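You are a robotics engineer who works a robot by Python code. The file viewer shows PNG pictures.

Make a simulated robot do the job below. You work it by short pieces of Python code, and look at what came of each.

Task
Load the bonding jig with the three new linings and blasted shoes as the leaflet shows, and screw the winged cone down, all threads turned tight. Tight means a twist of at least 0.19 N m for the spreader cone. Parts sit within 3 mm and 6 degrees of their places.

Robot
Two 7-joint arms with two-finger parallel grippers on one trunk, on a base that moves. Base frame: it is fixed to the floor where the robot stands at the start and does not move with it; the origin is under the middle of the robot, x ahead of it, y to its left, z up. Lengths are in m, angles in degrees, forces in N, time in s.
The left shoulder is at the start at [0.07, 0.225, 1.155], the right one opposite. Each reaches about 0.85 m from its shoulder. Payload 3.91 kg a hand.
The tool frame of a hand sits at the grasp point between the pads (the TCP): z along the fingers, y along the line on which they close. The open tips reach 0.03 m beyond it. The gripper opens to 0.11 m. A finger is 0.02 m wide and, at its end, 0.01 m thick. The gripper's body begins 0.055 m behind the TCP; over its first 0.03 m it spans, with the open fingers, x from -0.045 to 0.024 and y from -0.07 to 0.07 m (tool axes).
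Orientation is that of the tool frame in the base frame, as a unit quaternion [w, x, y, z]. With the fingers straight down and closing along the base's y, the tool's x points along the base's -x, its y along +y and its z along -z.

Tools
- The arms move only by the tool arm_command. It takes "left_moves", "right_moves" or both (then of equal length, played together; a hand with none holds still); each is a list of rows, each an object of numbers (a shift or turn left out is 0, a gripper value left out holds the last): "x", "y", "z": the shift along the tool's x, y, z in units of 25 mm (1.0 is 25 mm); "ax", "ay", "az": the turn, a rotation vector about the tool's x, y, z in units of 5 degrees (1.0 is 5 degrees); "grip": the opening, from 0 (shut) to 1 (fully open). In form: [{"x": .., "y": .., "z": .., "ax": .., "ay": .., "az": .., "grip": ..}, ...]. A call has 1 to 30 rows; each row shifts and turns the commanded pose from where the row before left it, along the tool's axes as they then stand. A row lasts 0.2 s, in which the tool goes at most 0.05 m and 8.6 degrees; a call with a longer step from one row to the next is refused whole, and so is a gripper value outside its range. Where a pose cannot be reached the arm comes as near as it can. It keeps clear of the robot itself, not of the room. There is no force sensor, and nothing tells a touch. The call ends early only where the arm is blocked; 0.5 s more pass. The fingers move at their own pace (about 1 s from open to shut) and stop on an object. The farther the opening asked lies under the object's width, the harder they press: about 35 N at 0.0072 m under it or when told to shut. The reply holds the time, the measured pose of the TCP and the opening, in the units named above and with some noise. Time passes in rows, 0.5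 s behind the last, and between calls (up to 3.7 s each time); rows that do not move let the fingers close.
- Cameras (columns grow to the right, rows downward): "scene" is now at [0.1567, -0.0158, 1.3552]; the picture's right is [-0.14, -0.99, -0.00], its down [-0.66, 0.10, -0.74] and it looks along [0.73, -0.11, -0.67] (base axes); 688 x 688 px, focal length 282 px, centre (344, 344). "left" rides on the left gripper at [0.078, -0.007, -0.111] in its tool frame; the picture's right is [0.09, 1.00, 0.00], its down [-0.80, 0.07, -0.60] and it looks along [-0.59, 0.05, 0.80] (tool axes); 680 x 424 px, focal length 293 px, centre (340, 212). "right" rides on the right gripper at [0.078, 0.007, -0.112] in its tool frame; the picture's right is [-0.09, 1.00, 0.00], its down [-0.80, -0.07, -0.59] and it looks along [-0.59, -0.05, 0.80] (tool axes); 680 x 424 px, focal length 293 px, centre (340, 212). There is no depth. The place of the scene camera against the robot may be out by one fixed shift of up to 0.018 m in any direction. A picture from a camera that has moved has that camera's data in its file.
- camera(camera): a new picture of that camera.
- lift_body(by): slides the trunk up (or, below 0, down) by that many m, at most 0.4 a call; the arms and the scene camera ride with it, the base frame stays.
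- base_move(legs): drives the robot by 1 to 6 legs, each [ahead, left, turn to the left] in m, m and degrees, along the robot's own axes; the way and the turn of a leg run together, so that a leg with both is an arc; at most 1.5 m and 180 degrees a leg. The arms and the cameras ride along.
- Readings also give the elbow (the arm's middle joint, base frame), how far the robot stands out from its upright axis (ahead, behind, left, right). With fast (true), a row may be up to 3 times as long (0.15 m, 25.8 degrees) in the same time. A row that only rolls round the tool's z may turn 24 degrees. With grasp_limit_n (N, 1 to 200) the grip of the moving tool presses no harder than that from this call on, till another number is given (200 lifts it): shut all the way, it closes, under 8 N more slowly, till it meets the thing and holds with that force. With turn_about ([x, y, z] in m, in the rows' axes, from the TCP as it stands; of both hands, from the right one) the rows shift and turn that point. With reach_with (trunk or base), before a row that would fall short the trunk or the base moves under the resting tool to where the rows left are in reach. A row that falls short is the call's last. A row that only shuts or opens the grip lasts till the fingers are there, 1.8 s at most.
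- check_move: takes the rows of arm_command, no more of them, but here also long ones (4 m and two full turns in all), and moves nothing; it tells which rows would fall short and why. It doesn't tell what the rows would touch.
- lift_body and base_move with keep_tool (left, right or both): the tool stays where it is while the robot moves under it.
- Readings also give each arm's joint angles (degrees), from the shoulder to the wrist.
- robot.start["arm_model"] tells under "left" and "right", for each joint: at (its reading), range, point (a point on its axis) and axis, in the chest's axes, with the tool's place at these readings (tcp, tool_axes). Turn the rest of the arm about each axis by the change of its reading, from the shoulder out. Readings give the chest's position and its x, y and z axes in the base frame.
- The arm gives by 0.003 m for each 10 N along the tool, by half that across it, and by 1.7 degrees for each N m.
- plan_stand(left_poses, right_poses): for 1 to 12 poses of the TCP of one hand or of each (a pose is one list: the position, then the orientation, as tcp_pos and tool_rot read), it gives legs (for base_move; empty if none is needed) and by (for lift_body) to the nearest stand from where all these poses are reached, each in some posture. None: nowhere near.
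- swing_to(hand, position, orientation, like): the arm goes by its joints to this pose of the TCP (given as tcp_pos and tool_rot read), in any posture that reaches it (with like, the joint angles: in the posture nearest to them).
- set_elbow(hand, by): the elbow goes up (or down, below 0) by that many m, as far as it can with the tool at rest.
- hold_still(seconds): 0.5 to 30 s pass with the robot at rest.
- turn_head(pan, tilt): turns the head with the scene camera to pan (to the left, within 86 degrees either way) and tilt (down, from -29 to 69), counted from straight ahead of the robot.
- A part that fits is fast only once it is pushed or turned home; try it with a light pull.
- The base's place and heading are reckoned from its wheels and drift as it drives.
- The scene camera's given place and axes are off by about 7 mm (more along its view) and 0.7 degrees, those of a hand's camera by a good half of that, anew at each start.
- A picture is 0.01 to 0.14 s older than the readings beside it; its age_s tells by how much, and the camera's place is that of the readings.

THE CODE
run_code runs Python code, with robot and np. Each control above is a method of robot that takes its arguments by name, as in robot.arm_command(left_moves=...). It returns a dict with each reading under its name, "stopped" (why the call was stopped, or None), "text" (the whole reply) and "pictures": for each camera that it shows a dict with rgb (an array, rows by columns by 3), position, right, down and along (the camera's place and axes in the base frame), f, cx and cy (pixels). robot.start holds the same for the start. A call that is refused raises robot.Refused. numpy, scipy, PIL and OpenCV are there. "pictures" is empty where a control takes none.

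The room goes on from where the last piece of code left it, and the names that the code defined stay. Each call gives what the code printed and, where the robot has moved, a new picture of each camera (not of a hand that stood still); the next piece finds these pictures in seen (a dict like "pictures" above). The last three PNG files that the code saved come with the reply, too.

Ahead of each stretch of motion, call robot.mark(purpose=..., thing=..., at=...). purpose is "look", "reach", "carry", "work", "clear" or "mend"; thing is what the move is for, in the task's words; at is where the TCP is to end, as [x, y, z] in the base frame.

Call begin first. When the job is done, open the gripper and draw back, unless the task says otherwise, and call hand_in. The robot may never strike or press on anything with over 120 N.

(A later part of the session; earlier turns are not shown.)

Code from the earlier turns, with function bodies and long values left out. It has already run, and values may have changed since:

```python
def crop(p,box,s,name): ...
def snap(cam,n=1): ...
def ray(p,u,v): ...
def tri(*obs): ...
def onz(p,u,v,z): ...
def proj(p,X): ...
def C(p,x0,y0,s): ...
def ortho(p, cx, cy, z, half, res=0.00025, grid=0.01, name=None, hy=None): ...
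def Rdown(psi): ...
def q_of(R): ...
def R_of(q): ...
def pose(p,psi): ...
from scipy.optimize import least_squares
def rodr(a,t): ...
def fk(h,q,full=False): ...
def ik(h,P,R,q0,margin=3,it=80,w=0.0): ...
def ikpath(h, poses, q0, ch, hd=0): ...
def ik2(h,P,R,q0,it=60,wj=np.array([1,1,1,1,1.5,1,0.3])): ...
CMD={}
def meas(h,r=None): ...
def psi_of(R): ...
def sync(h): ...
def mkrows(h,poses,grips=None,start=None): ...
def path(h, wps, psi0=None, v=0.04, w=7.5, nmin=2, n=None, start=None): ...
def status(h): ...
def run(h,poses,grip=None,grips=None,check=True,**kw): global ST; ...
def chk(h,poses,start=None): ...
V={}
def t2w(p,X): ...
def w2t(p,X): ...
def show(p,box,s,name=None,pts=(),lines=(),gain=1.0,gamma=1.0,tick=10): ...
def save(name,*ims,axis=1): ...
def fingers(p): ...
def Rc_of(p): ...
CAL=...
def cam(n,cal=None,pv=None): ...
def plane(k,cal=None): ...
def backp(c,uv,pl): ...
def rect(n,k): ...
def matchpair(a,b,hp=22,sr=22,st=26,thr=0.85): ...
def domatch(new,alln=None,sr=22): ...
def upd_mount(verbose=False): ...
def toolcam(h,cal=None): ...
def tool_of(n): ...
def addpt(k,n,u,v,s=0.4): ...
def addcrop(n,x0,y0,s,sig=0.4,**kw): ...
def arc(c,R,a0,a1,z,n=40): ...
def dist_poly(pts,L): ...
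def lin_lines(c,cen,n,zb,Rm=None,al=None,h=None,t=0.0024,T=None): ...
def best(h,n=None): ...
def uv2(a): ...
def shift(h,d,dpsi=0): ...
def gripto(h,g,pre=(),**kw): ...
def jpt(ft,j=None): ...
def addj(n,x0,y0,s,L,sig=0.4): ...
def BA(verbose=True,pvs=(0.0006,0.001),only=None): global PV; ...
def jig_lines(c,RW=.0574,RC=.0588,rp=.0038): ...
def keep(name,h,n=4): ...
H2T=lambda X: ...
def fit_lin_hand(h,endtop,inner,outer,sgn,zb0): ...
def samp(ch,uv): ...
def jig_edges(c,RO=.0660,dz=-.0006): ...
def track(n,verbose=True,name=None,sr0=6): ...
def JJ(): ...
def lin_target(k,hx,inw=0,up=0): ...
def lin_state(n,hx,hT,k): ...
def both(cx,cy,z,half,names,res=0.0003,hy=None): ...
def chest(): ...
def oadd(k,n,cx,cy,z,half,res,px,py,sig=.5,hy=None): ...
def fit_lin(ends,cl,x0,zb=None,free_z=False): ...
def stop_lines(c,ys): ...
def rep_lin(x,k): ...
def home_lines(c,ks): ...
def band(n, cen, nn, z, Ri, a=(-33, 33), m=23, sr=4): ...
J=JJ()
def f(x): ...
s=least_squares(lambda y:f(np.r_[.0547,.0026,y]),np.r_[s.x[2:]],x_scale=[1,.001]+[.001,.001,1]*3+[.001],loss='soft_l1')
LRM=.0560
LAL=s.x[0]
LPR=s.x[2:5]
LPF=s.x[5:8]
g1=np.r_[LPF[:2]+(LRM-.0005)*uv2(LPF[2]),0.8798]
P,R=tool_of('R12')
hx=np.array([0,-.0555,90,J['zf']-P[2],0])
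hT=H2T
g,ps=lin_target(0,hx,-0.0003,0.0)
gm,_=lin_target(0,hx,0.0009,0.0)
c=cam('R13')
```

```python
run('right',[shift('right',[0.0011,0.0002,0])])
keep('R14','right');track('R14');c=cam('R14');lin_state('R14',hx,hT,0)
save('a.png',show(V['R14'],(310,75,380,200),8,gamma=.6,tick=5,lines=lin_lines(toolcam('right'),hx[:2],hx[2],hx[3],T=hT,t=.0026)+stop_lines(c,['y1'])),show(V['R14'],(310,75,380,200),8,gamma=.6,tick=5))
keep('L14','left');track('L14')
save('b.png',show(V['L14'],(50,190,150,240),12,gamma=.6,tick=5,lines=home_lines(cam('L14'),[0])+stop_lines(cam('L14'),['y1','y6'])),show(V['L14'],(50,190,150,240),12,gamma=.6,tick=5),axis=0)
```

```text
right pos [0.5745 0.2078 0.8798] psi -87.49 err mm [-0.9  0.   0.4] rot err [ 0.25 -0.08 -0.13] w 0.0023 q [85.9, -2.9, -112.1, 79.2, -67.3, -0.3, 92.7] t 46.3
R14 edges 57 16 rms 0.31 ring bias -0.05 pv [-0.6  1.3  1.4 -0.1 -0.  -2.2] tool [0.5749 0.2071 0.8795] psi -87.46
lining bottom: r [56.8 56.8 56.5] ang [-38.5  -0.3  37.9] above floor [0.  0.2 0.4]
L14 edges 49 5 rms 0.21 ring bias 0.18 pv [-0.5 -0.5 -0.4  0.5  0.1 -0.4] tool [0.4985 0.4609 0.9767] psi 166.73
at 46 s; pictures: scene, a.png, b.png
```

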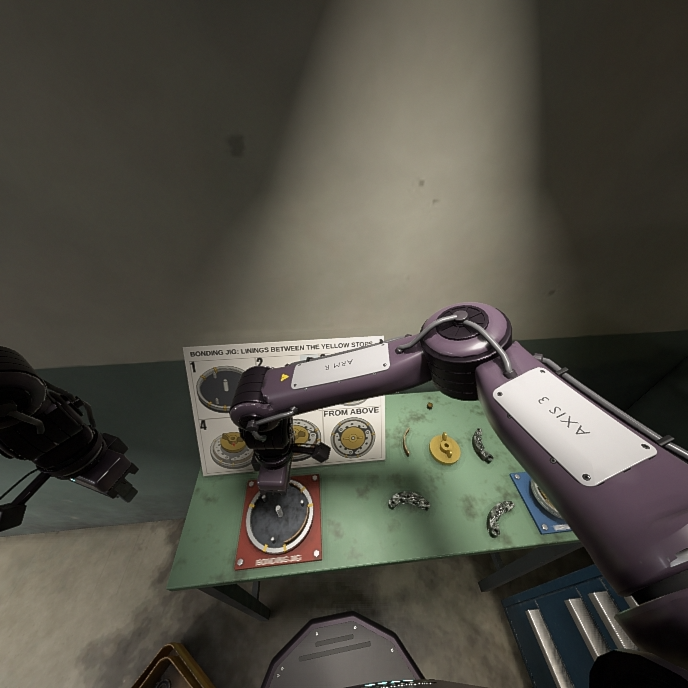

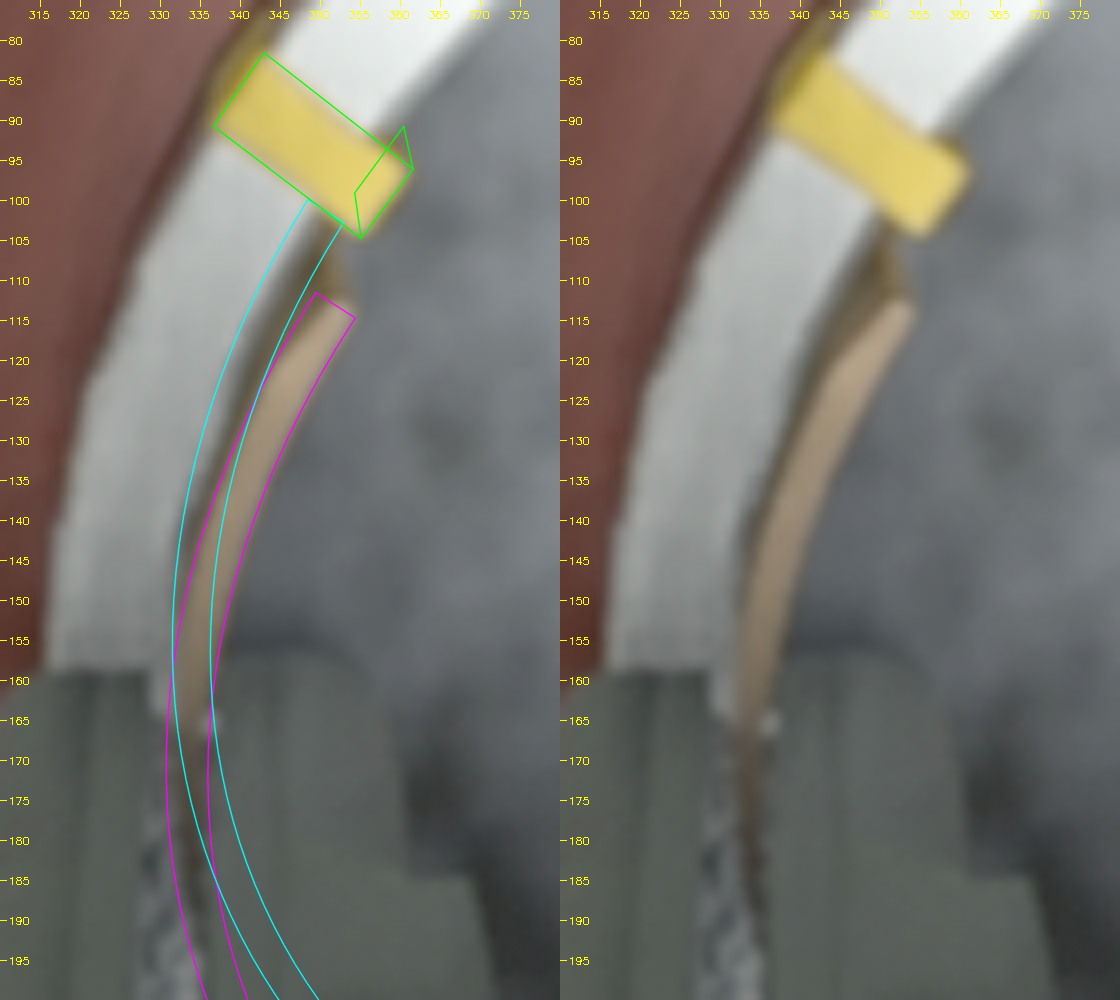

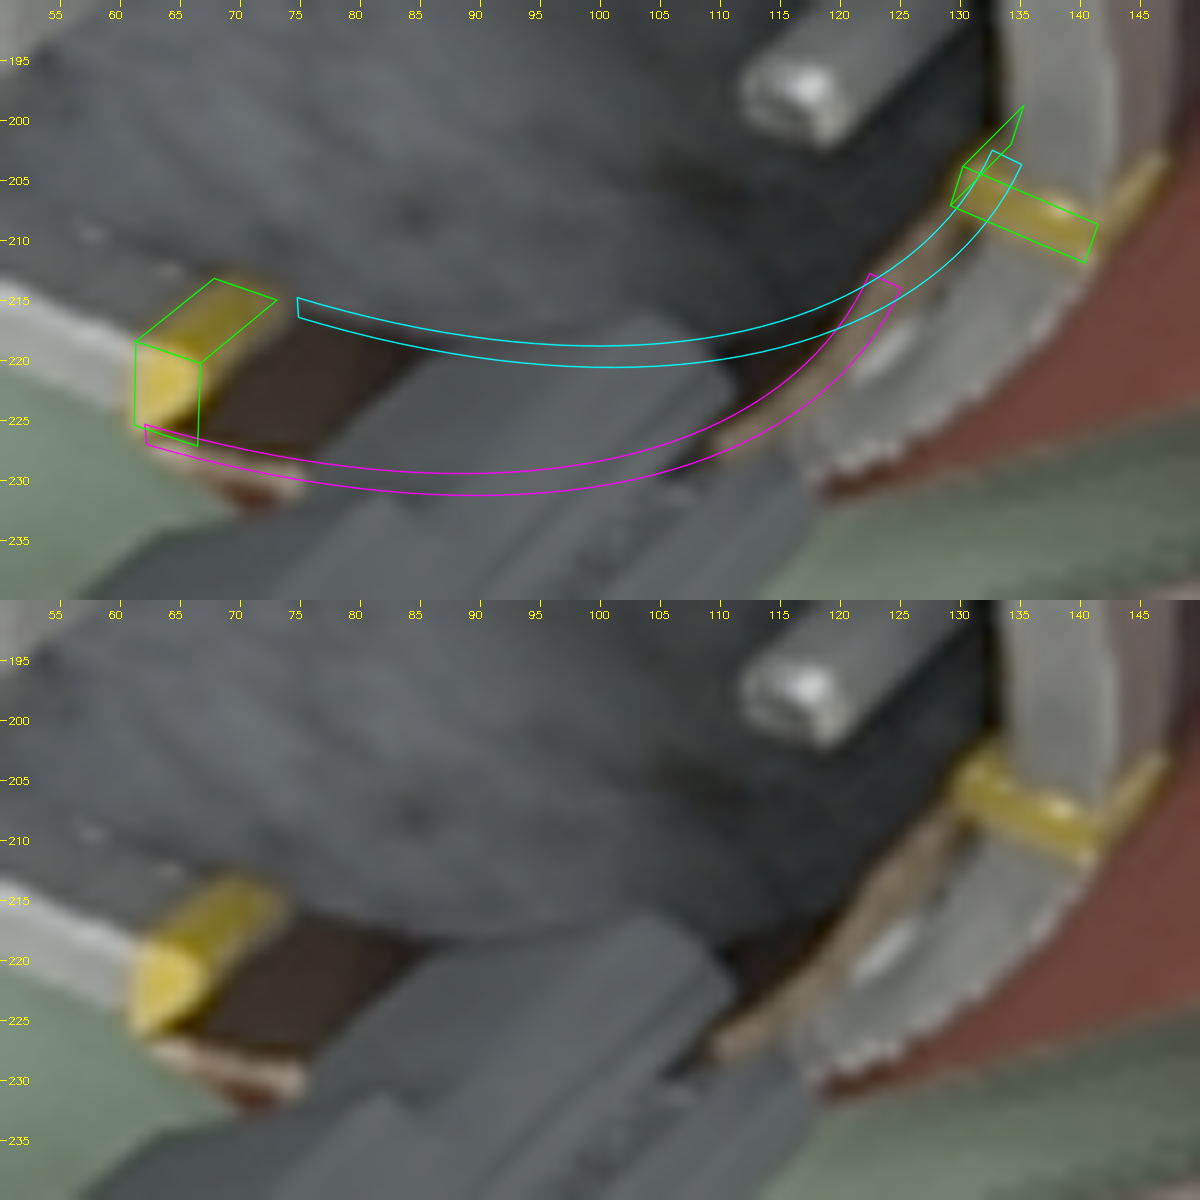

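```python
gripto('right',0.11,grasp_limit_n=5)
keep('R15','right');track('R15');c=cam('R15')
save('a.png',show(V['R15'],(300,70,400,250),6,gamma=.6,lines=home_lines(c,[0])+stop_lines(c,['y1','y6'])),show(V['R15'],(300,70,400,250),6,gamma=.6))
keep('L15','left');track('L15')
save('b.png',show(V['L15'],(50,190,150,240),12,gamma=.6,tick=5,lines=home_lines(cam('L15'),[0])+stop_lines(cam('L15'),['y1','y6'])),show(V['L15'],(50,190,150,240),12,gamma=.6,tick=5),axis=0)
```

```text
right pos [0.5745 0.2081 0.8801] psi -87.49 err mm [-0.9  0.3  0.7] rot err [ 0.25 -0.08 -0.13] w 0.0124 q [85.9, -3.0, -112.0, 79.1, -67.4, -0.2, 92.7] t 47.0
R15 edges 63 22 rms 0.31 ring bias 0.02 pv [-0.6  1.3  1.4 -0.   0.4 -1.6] tool [0.5748 0.2074 0.8798] psi -87.42
L15 edges 52 6 rms 0.27 ring bias 0.09 pv [-0.4 -0.5 -0.4  0.7  0.4 -0.3] tool [0.4985 0.4609 0.9767] psi 166.73
at 47 s; pictures: scene, right, a.png, b.png
```

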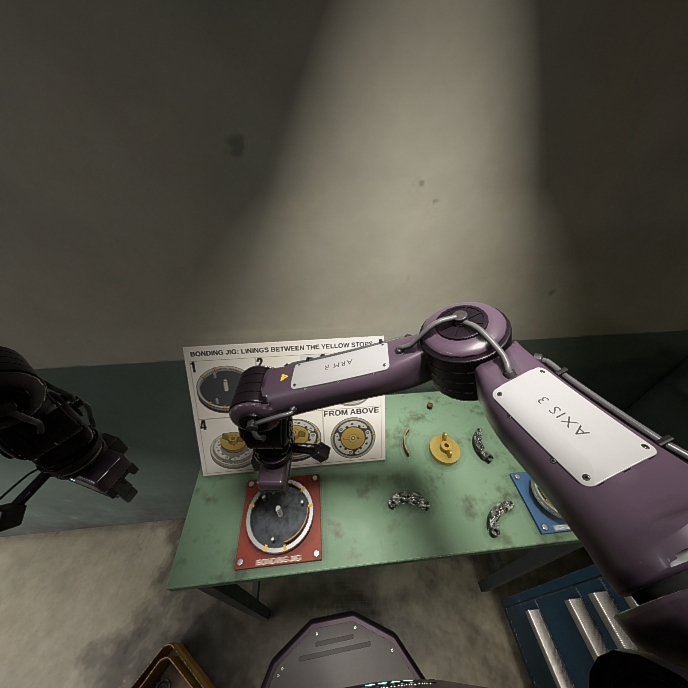

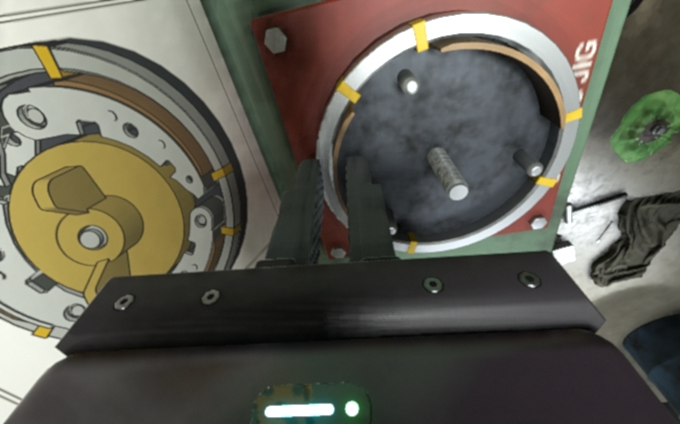

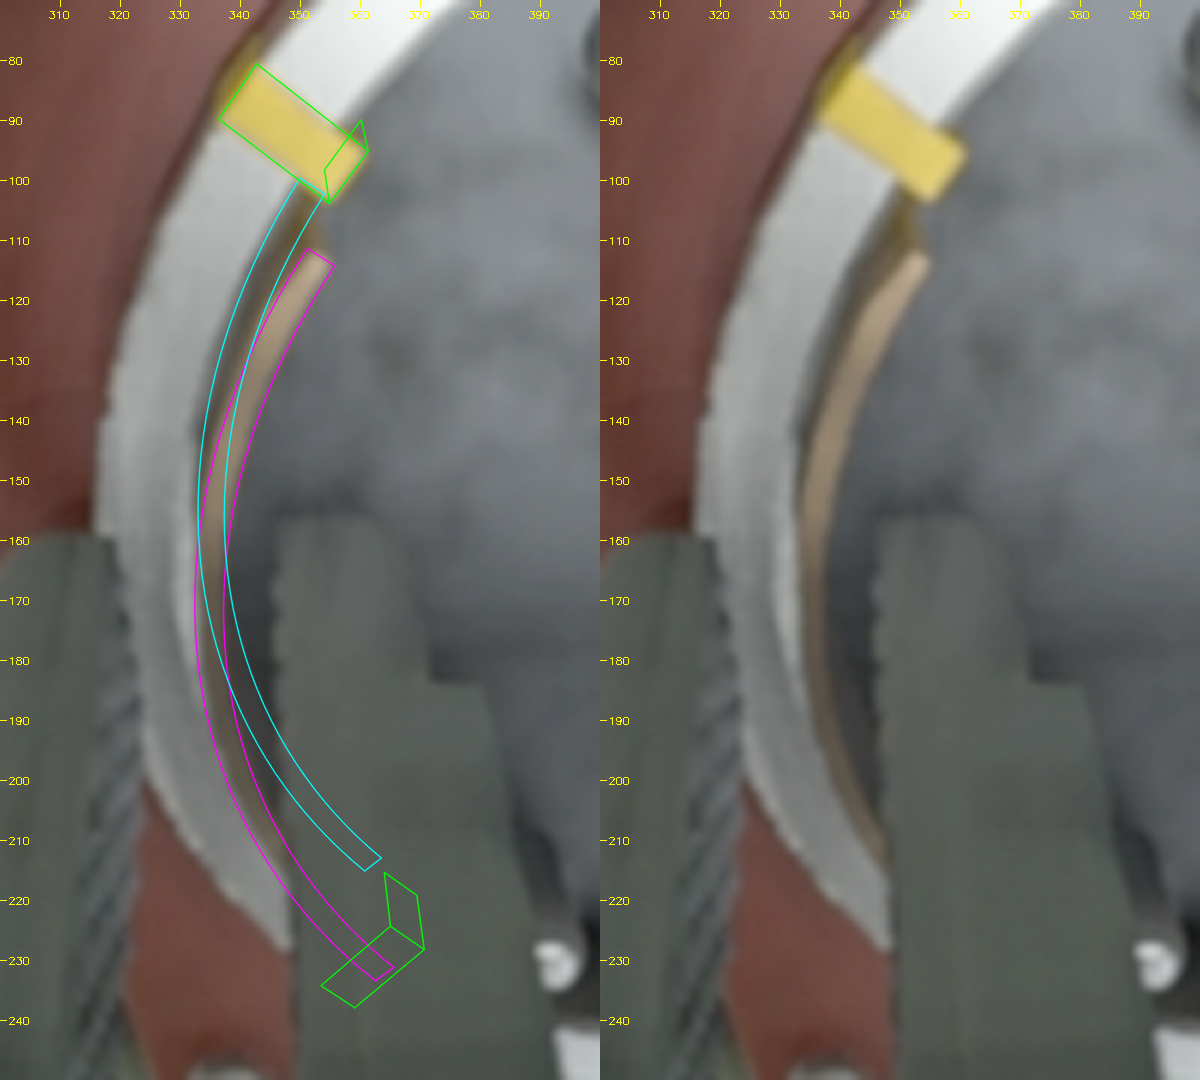

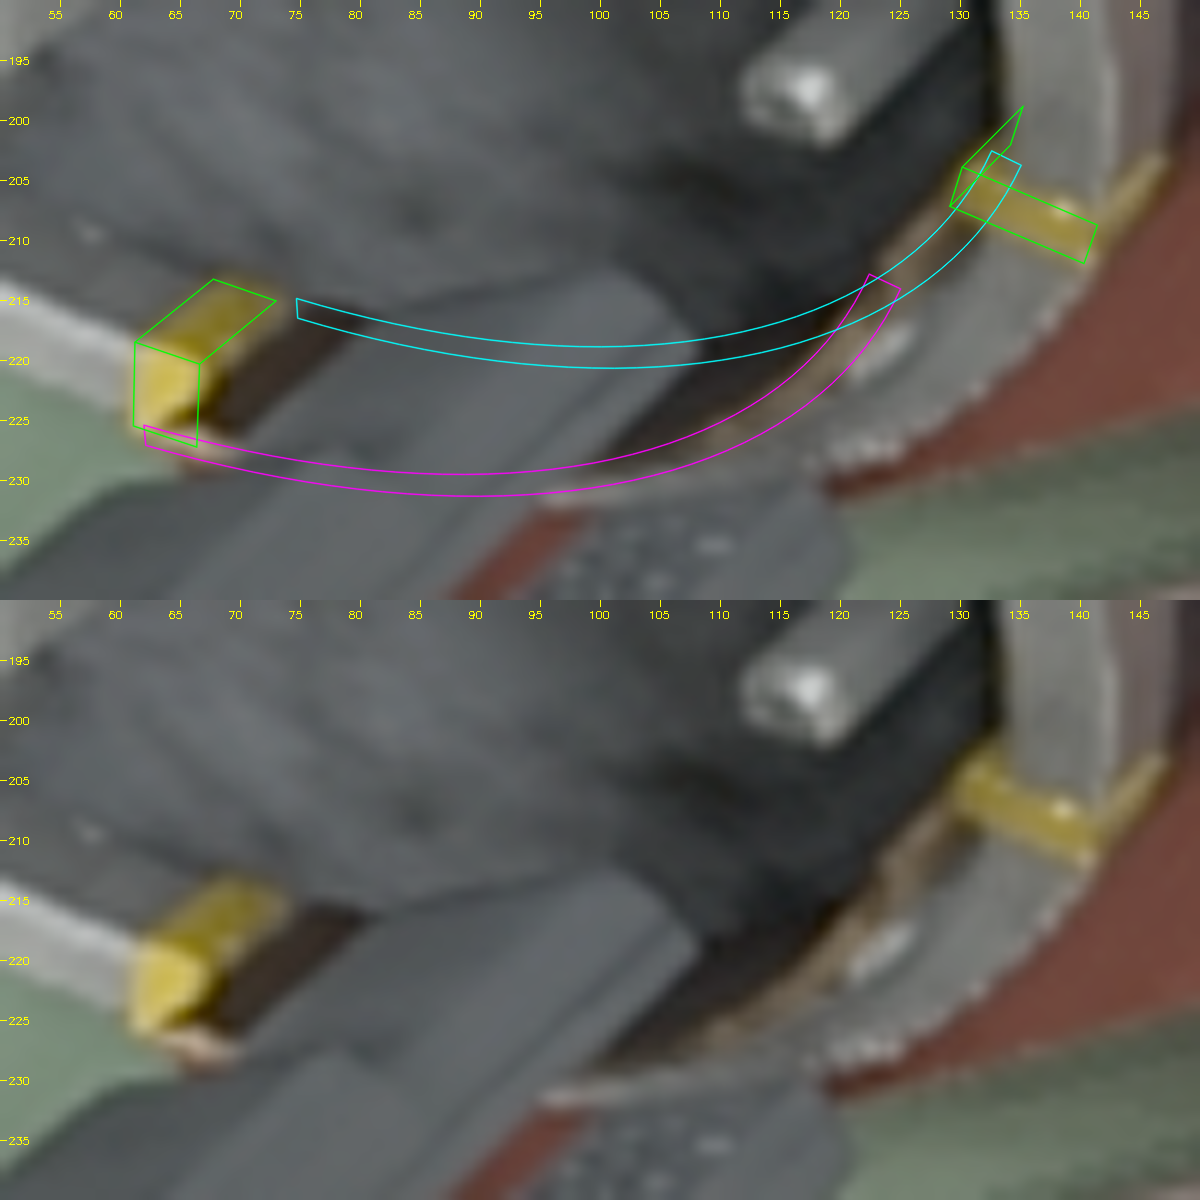

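```python
g2=np.r_[LPR[:2]+(LRM-.0005)*uv2(LPR[2]),0.8803];ps2=LPR[2]+90-360;print(g2,ps2)
robot.mark(purpose='mend',thing='second new lining',at=[float(a) for a in g2])
CMD['right']=tool_of('R15');P=CMD['right'][0]
pp=path('right',[(P+[0,0,.02],-87),([.54,.172,.915],-58),(g2+[0,0,.02],ps2),(g2,ps2)],v=0.025)
run('right',pp,grip=0.14,grasp_limit_n=10)
keep('R16','right');track('R16');c=cam('R16')
save('a.png',show(V['R16'],(270,70,370,250),6,gamma=.6,lines=lin_lines(c,LPR[:2],LPR[2],J['zf'])+stop_lines(c,['y2','y3'])),show(V['R16'],(100,40,250,180),5,gamma=.6,lines=home_lines(c,[0])))
```

```text
[0.4938 0.1566 0.8803] -29.0946613554932
right pos [0.4924 0.1552 0.8789] psi -28.85 err mm [-1.4 -1.4 -1.4] rot err [0.25 0.05 0.24] w 0.0157 q [92.6, 0.3, -119.4, 102.8, -60.3, -3.9, 52.1] t 50.1
R16 edges 65 17 rms 0.31 ring bias -0.09 pv [-0.2 -0.4  1.   0.4  0.2 -0.8] tool [0.4936 0.1562 0.8782] psi -29.05
at 50 s; pictures: scene, right, a.png
```

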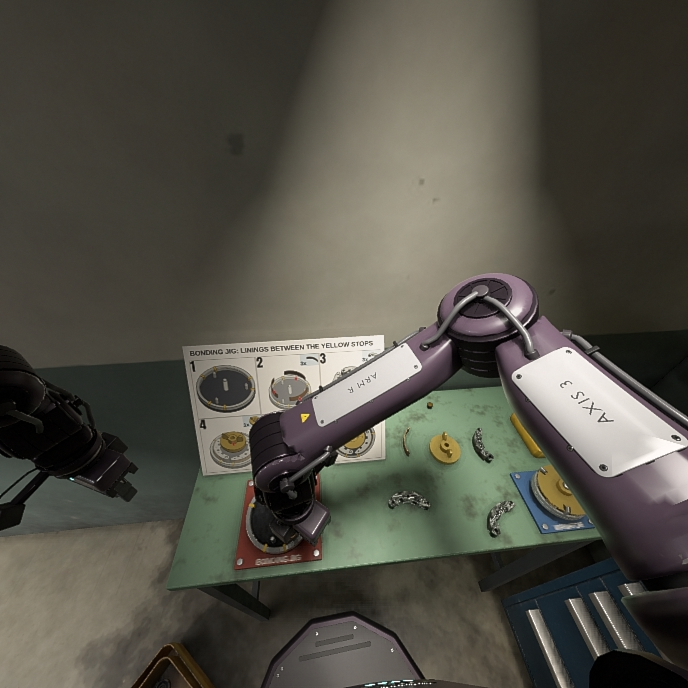

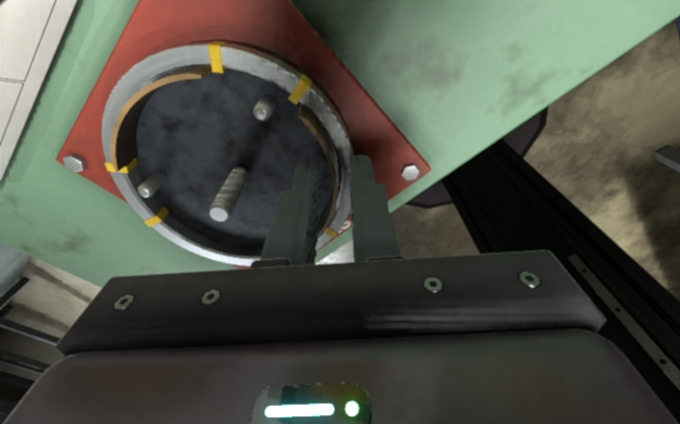

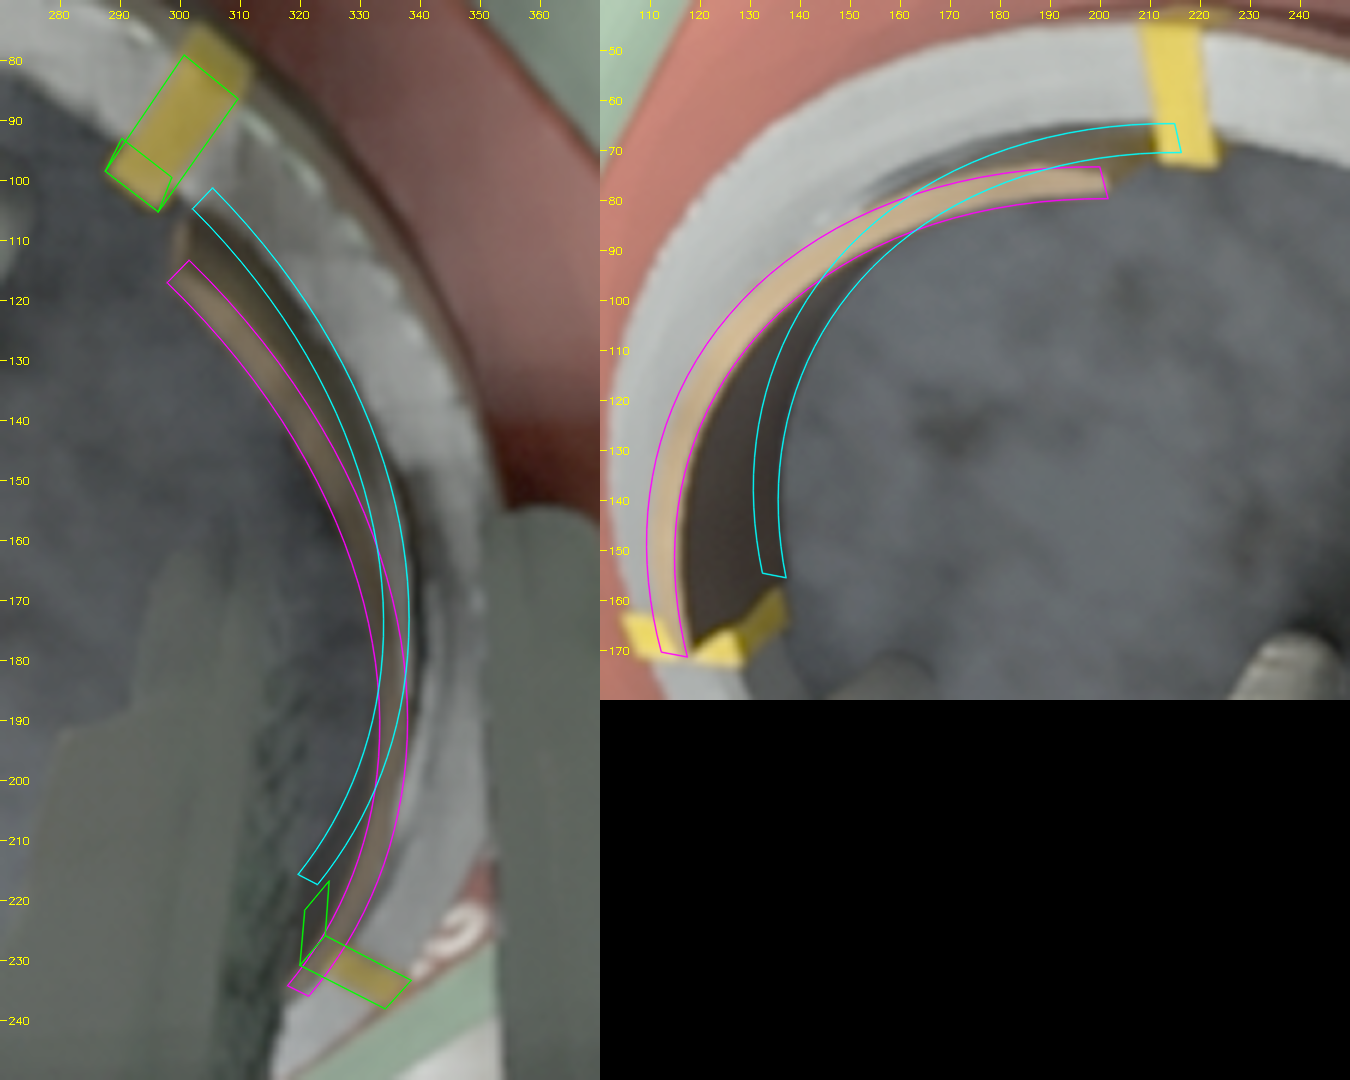

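```python
gripto('right',0.0,grasp_limit_n=10)
keep('R17','right');track('R17');c=cam('R17')
P,R=tool_of('R17')
hx=np.array([0,.0555,-90,J['zf']-P[2],0]);hT=H2T
lin_state('R17',hx,hT,2)
save('a.png',show(V['R17'],(280,80,350,200),8,gamma=.6,tick=5,lines=lin_lines(toolcam('right'),hx[:2],hx[2],hx[3],T=hT,t=.0026)+stop_lines(c,['y2'])),show(V['R17'],(280,80,350,200),8,gamma=.6,tick=5))
```

```text
right pos [0.4932 0.1574 0.8792] psi -28.96 err mm [-0.6  0.8 -1.1] rot err [ 0.08 -0.14  0.13] w 0.0022 q [92.7, 0.1, -119.4, 102.7, -60.6, -3.9, 52.3] t 51.2
R17 edges 59 16 rms 0.51 ring bias -0.05 pv [-0.6  0.2  0.5 -0.4  0.1 -0.8] tool [0.494  0.1562 0.8791] psi -28.98
lining bottom: r [53.8 55.  56.6] ang [-40.9  -1.   37.8] above floor [-0.  -0.   0.1]
at 51 s; pictures: scene, right, a.png
```

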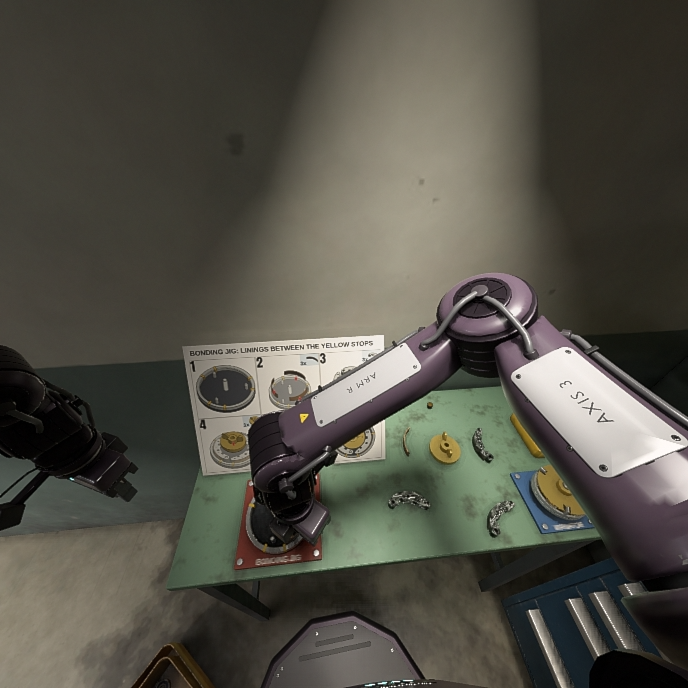

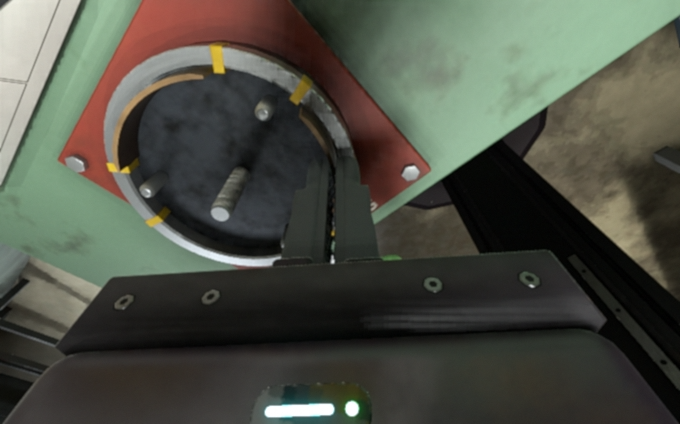

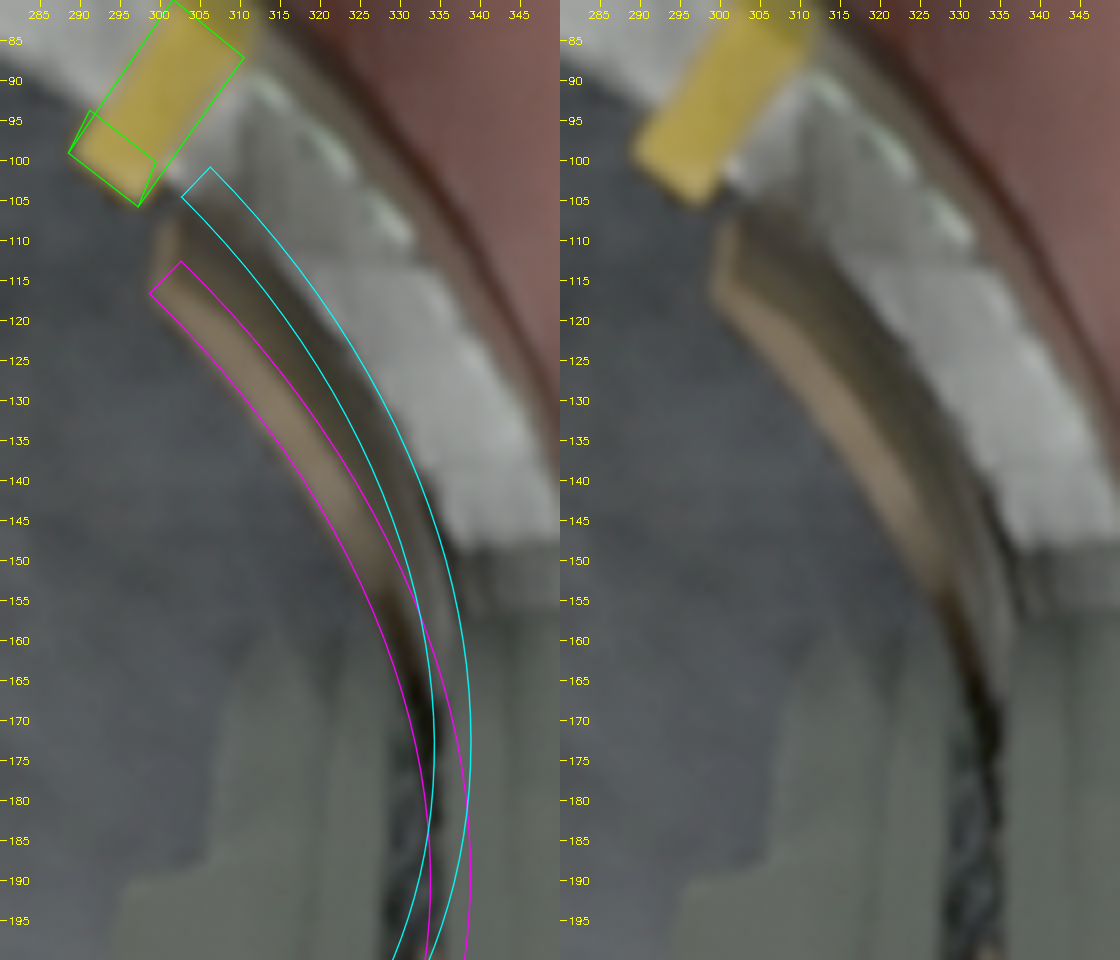

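```python
hx[1]=.0558;hx[2]=-90.3;lin_state('R17',hx,hT,2)
CMD['right']=tool_of('R17')
gm,ps=lin_target(2,hx,0.0008,0.0);ps-=360;tg_=np.r_[uv2(ps),0];print(gm,ps,gm-CMD['right'][0])
g,_=lin_target(2,hx,-0.0002,0.0)
run('right',[(gm+tg_*.0009,Rdown(ps-1)),(gm+tg_*.0009,Rdown(ps+.2)),(g+tg_*.0006,Rdown(ps+.2))])
keep('R18','right');track('R18');c=cam('R18');lin_state('R18',hx,hT,2)
save('a.png',show(V['R18'],(280,80,350,250),6,gamma=.6,tick=5,lines=lin_lines(toolcam('right'),hx[:2],hx[2],hx[3],T=hT,t=.0026)+stop_lines(c,['y2','y3'])),show(V['R18'],(280,80,350,250),6,gamma=.6,tick=5))
```

```text
lining bottom: r [53.5 54.7 56.4] ang [-41.4  -1.3  37.7] above floor [-0.  -0.   0.1]
[0.4951 0.1553 0.8791] -25.304582190346707 [ 0.001  -0.0009  0.    ]
right pos [0.4959 0.1532 0.8797] psi -25.29 err mm [ 0.7 -0.9  0.6] rot err [ 0.    0.   -0.19] w 0.0021 q [93.1, -0.1, -120.6, 102.5, -59.3, -3.5, 48.5] t 52.3
R18 edges 53 15 rms 0.27 ring bias -0.17 pv [-0.3 -0.1  0.9 -0.1  0.  -1.5] tool [0.4955 0.1539 0.8792] psi -25.31
lining bottom: r [55.6 56.2 56.8] ang [-37.8   1.   39.3] above floor [0.2 0.2 0.2]
at 52 s; pictures: scene, right, a.png
```

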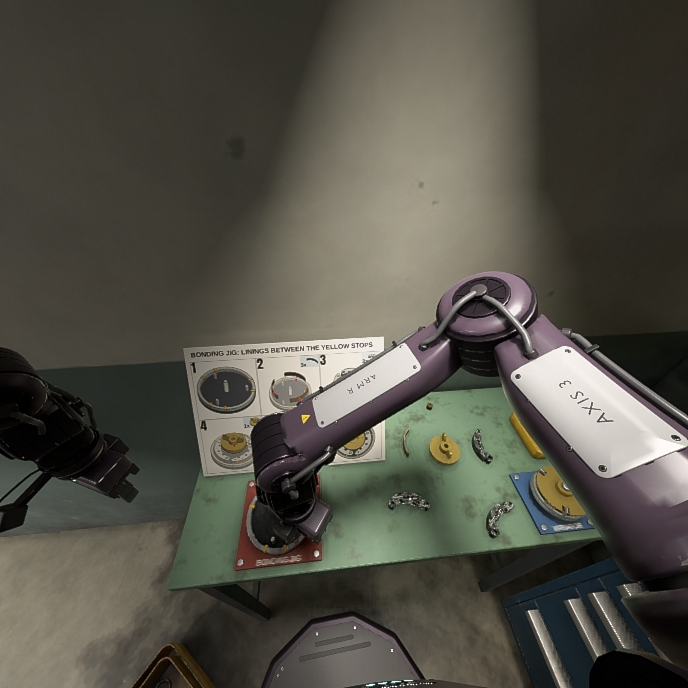

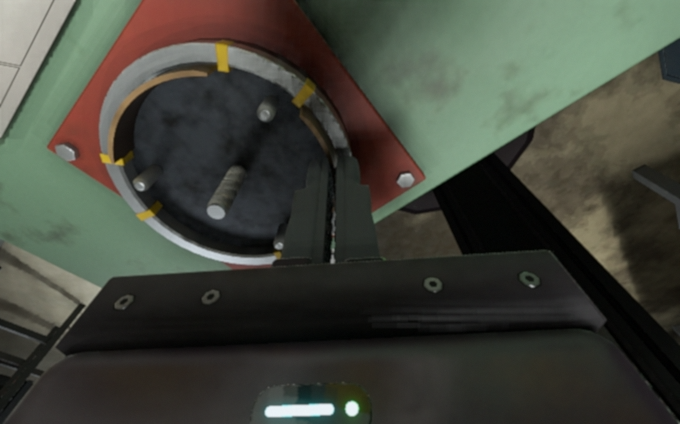

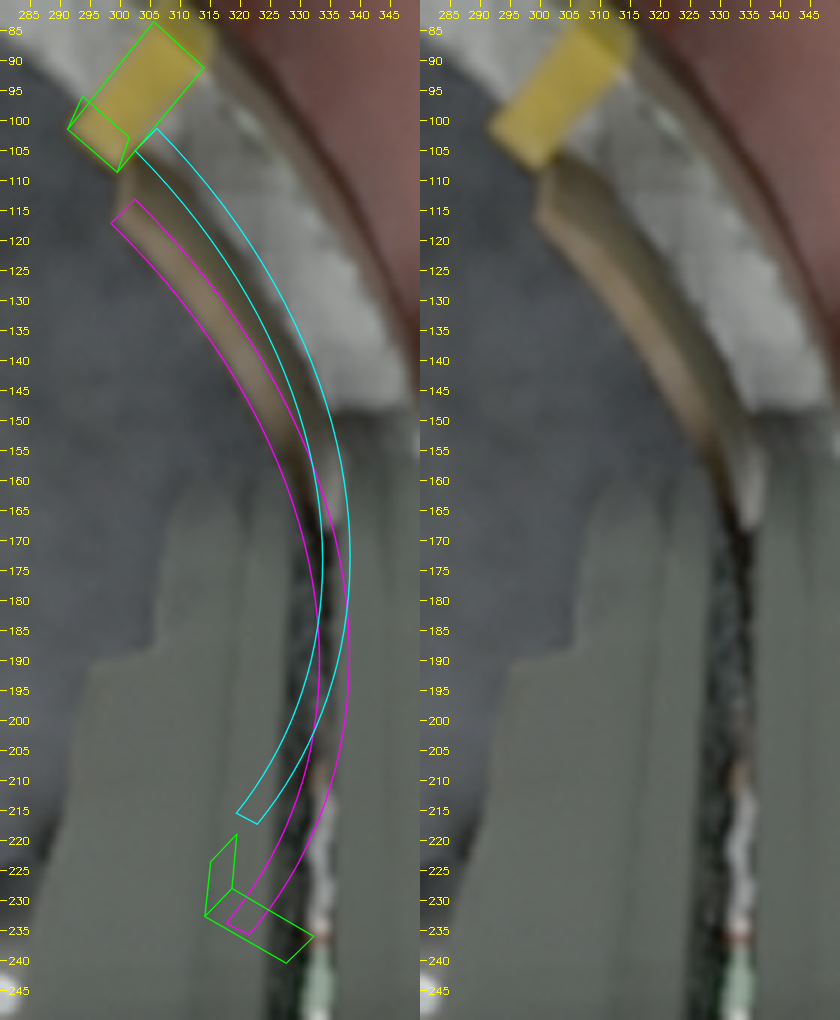

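```python
gripto('right',0.14,grasp_limit_n=5)
keep('R19','right');track('R19');c=cam('R19')
save('a.png',show(V['R19'],(270,70,370,250),6,gamma=.6,lines=home_lines(c,[2])+stop_lines(c,['y2','y3'])),show(V['R19'],(270,70,370,250),6,gamma=.6))
# hand outline and the leaflet's right edge, for the third lining
tc=toolcam('right')
for uv in [(110,277),(549,251),(58,349),(604,321)]:print('rail',onz(tc,*uv,-.055),[ (lambda o,d:o+d*(.024-o[0])/d[0])(*ray(tc,*uv))])
pl=plane('F')
print('leaflet right edge',backp(cam('S2'),np.array([[384.8,459.5],[383,336.5]]),pl),backp(cam('R1'),np.array([[387.5,101.5],[403,258]]),pl),backp(cam('L1'),np.array([[175,5],[103,159]]),pl))
show(V['R1'],(340,80,440,270),6,'b.png',gamma=1.2)
```

```text
right pos [0.4957 0.1532 0.8799] psi -25.29 err mm [ 0.5 -0.9  0.8] rot err [-0.11  0.02 -0.19] w 0.0149 q [93.1, -0.2, -120.6, 102.5, -59.4, -3.4, 48.6] t 53.0
R19 edges 66 16 rms 0.25 ring bias -0.09 pv [-0.4 -0.1  0.6 -0.2  0.7 -2.5] tool [0.4952 0.154  0.8792] psi -25.40
rail [ 0.0227 -0.0551 -0.055 ] [array([ 0.024 , -0.0536, -0.0562])]
rail [ 0.0226  0.0547 -0.055 ] [array([ 0.024 ,  0.0535, -0.0563])]
rail [-0.0098 -0.0918 -0.055 ] [array([ 0.024 , -0.0522, -0.0749])]
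rail [-0.0088  0.081  -0.055 ] [array([ 0.024 ,  0.0532, -0.0746])]
leaflet right edge [[ 0.6563 -0.0133  0.8253]
 [ 0.8035  0.0114  1.0845]] [[ 0.6557 -0.0119  0.8248]
 [ 0.7936  0.0086  1.0668]] [[ 0.6563 -0.0133  0.8254]
 [ 0.8038  0.0115  1.0851]]
at 53 s; pictures: scene, right, a.png, b.png
```

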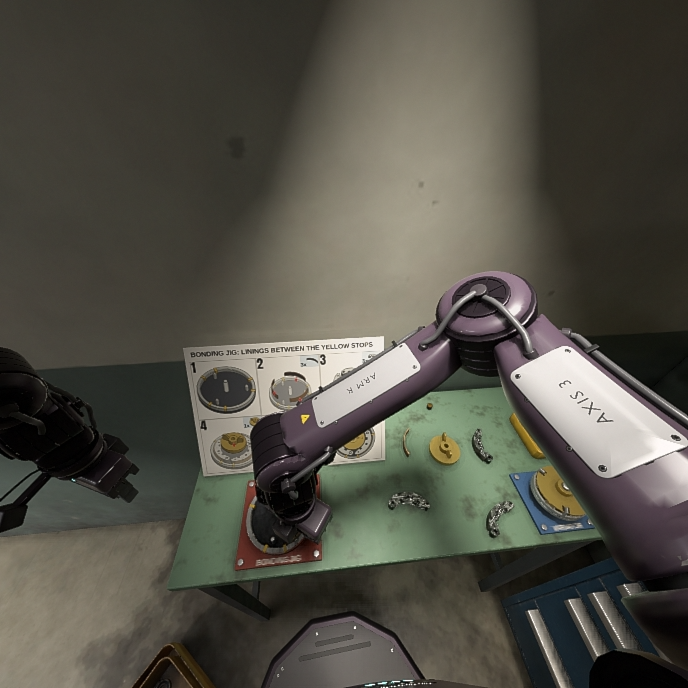

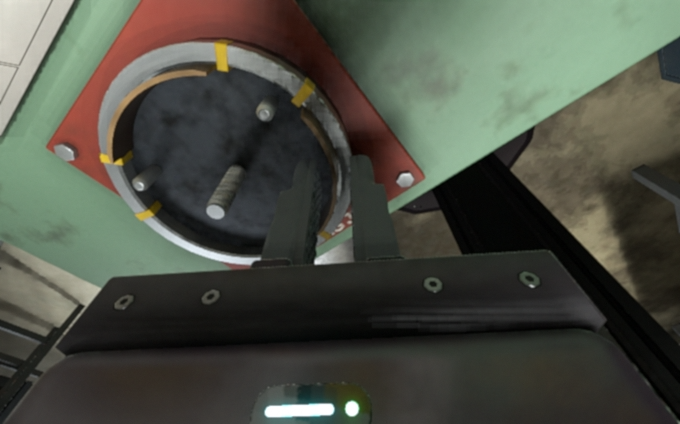

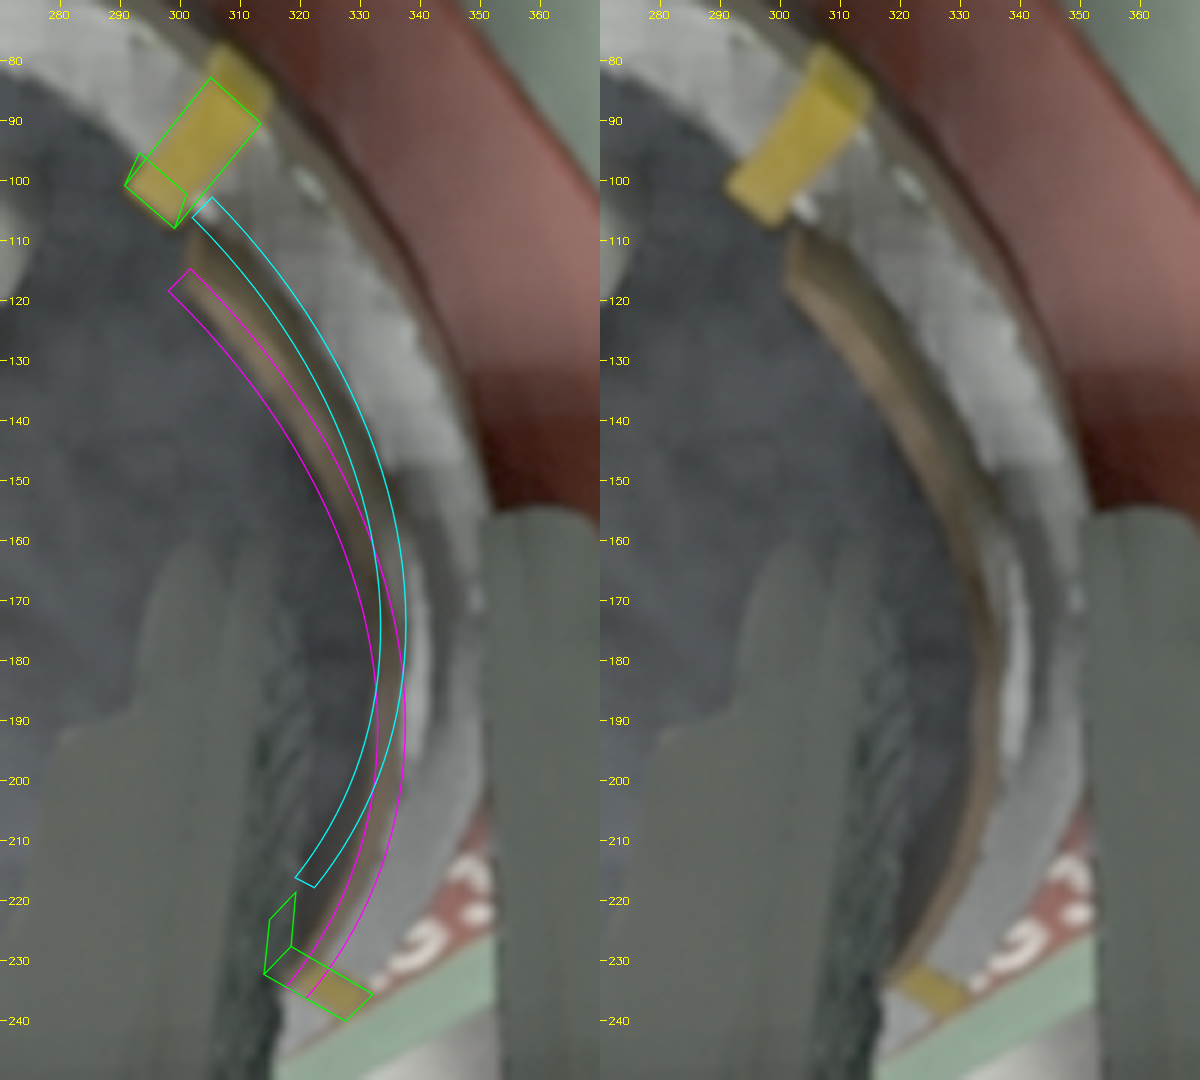

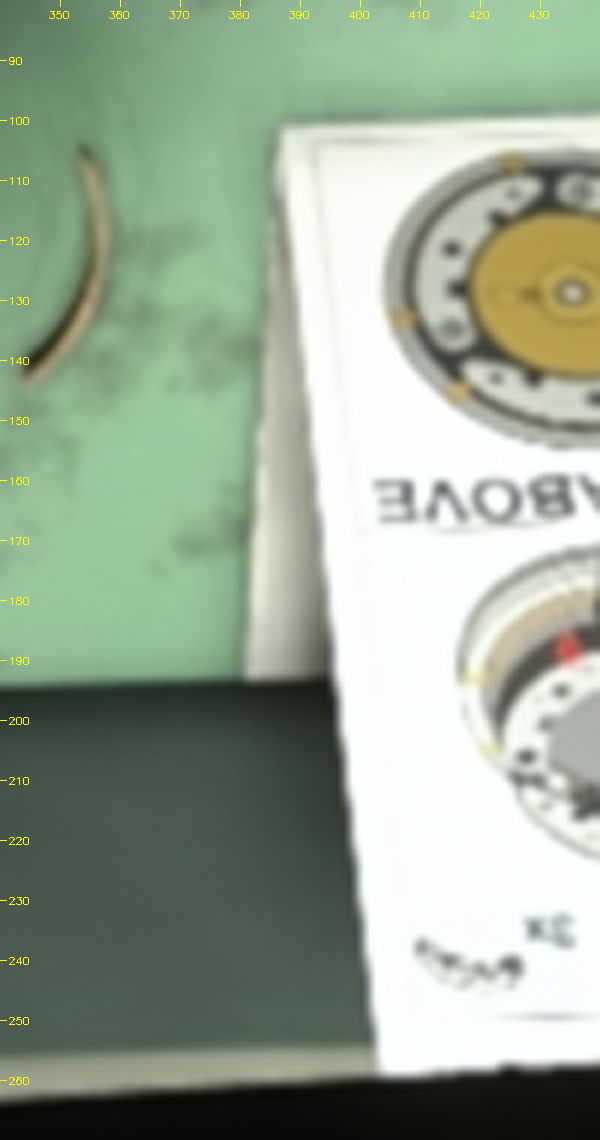

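```python
cen2=np.array([.7025,-.0728])-LRM*np.cos(np.radians(LAL))*uv2(84);g=np.r_[cen2+(LRM-.0005)*uv2(106),.86];print(cen2,g)
CMD['right']=tool_of('R19');P=CMD['right'][0]
pp=path('right',[(P+[0,0,.028],-25),([.575,.03,.95],-5),(g+[0,0,.06],16)],v=0.04)
chk('right',pp+path('right',[(g,16)],start=pp[-1]))
robot.mark(purpose='reach',thing='third new lining',at=[float(a) for a in g])
run('right',pp,grip=0.3,grasp_limit_n=15)
keep('R20','right');c=cam('R20')
show(V['R20'],(240,30,500,250),5,'a.png',gamma=.8,lines=lin_lines(c,cen2,84,CAL['zt'][0]))
```

```text
[ 0.6979 -0.1163] [ 0.6826 -0.0629  0.86  ]
13 rows: every row is in reach
right pos [ 0.6844 -0.0632  0.9204] psi 16.44 err mm [ 1.8 -0.3  0.4] rot err [0.23 0.03 0.44] w 0.033 q [104.2, 40.0, -128.5, 100.8, -59.0, 5.4, -35.5] t 55.6
at 56 s; pictures: scene, right, a.png
```

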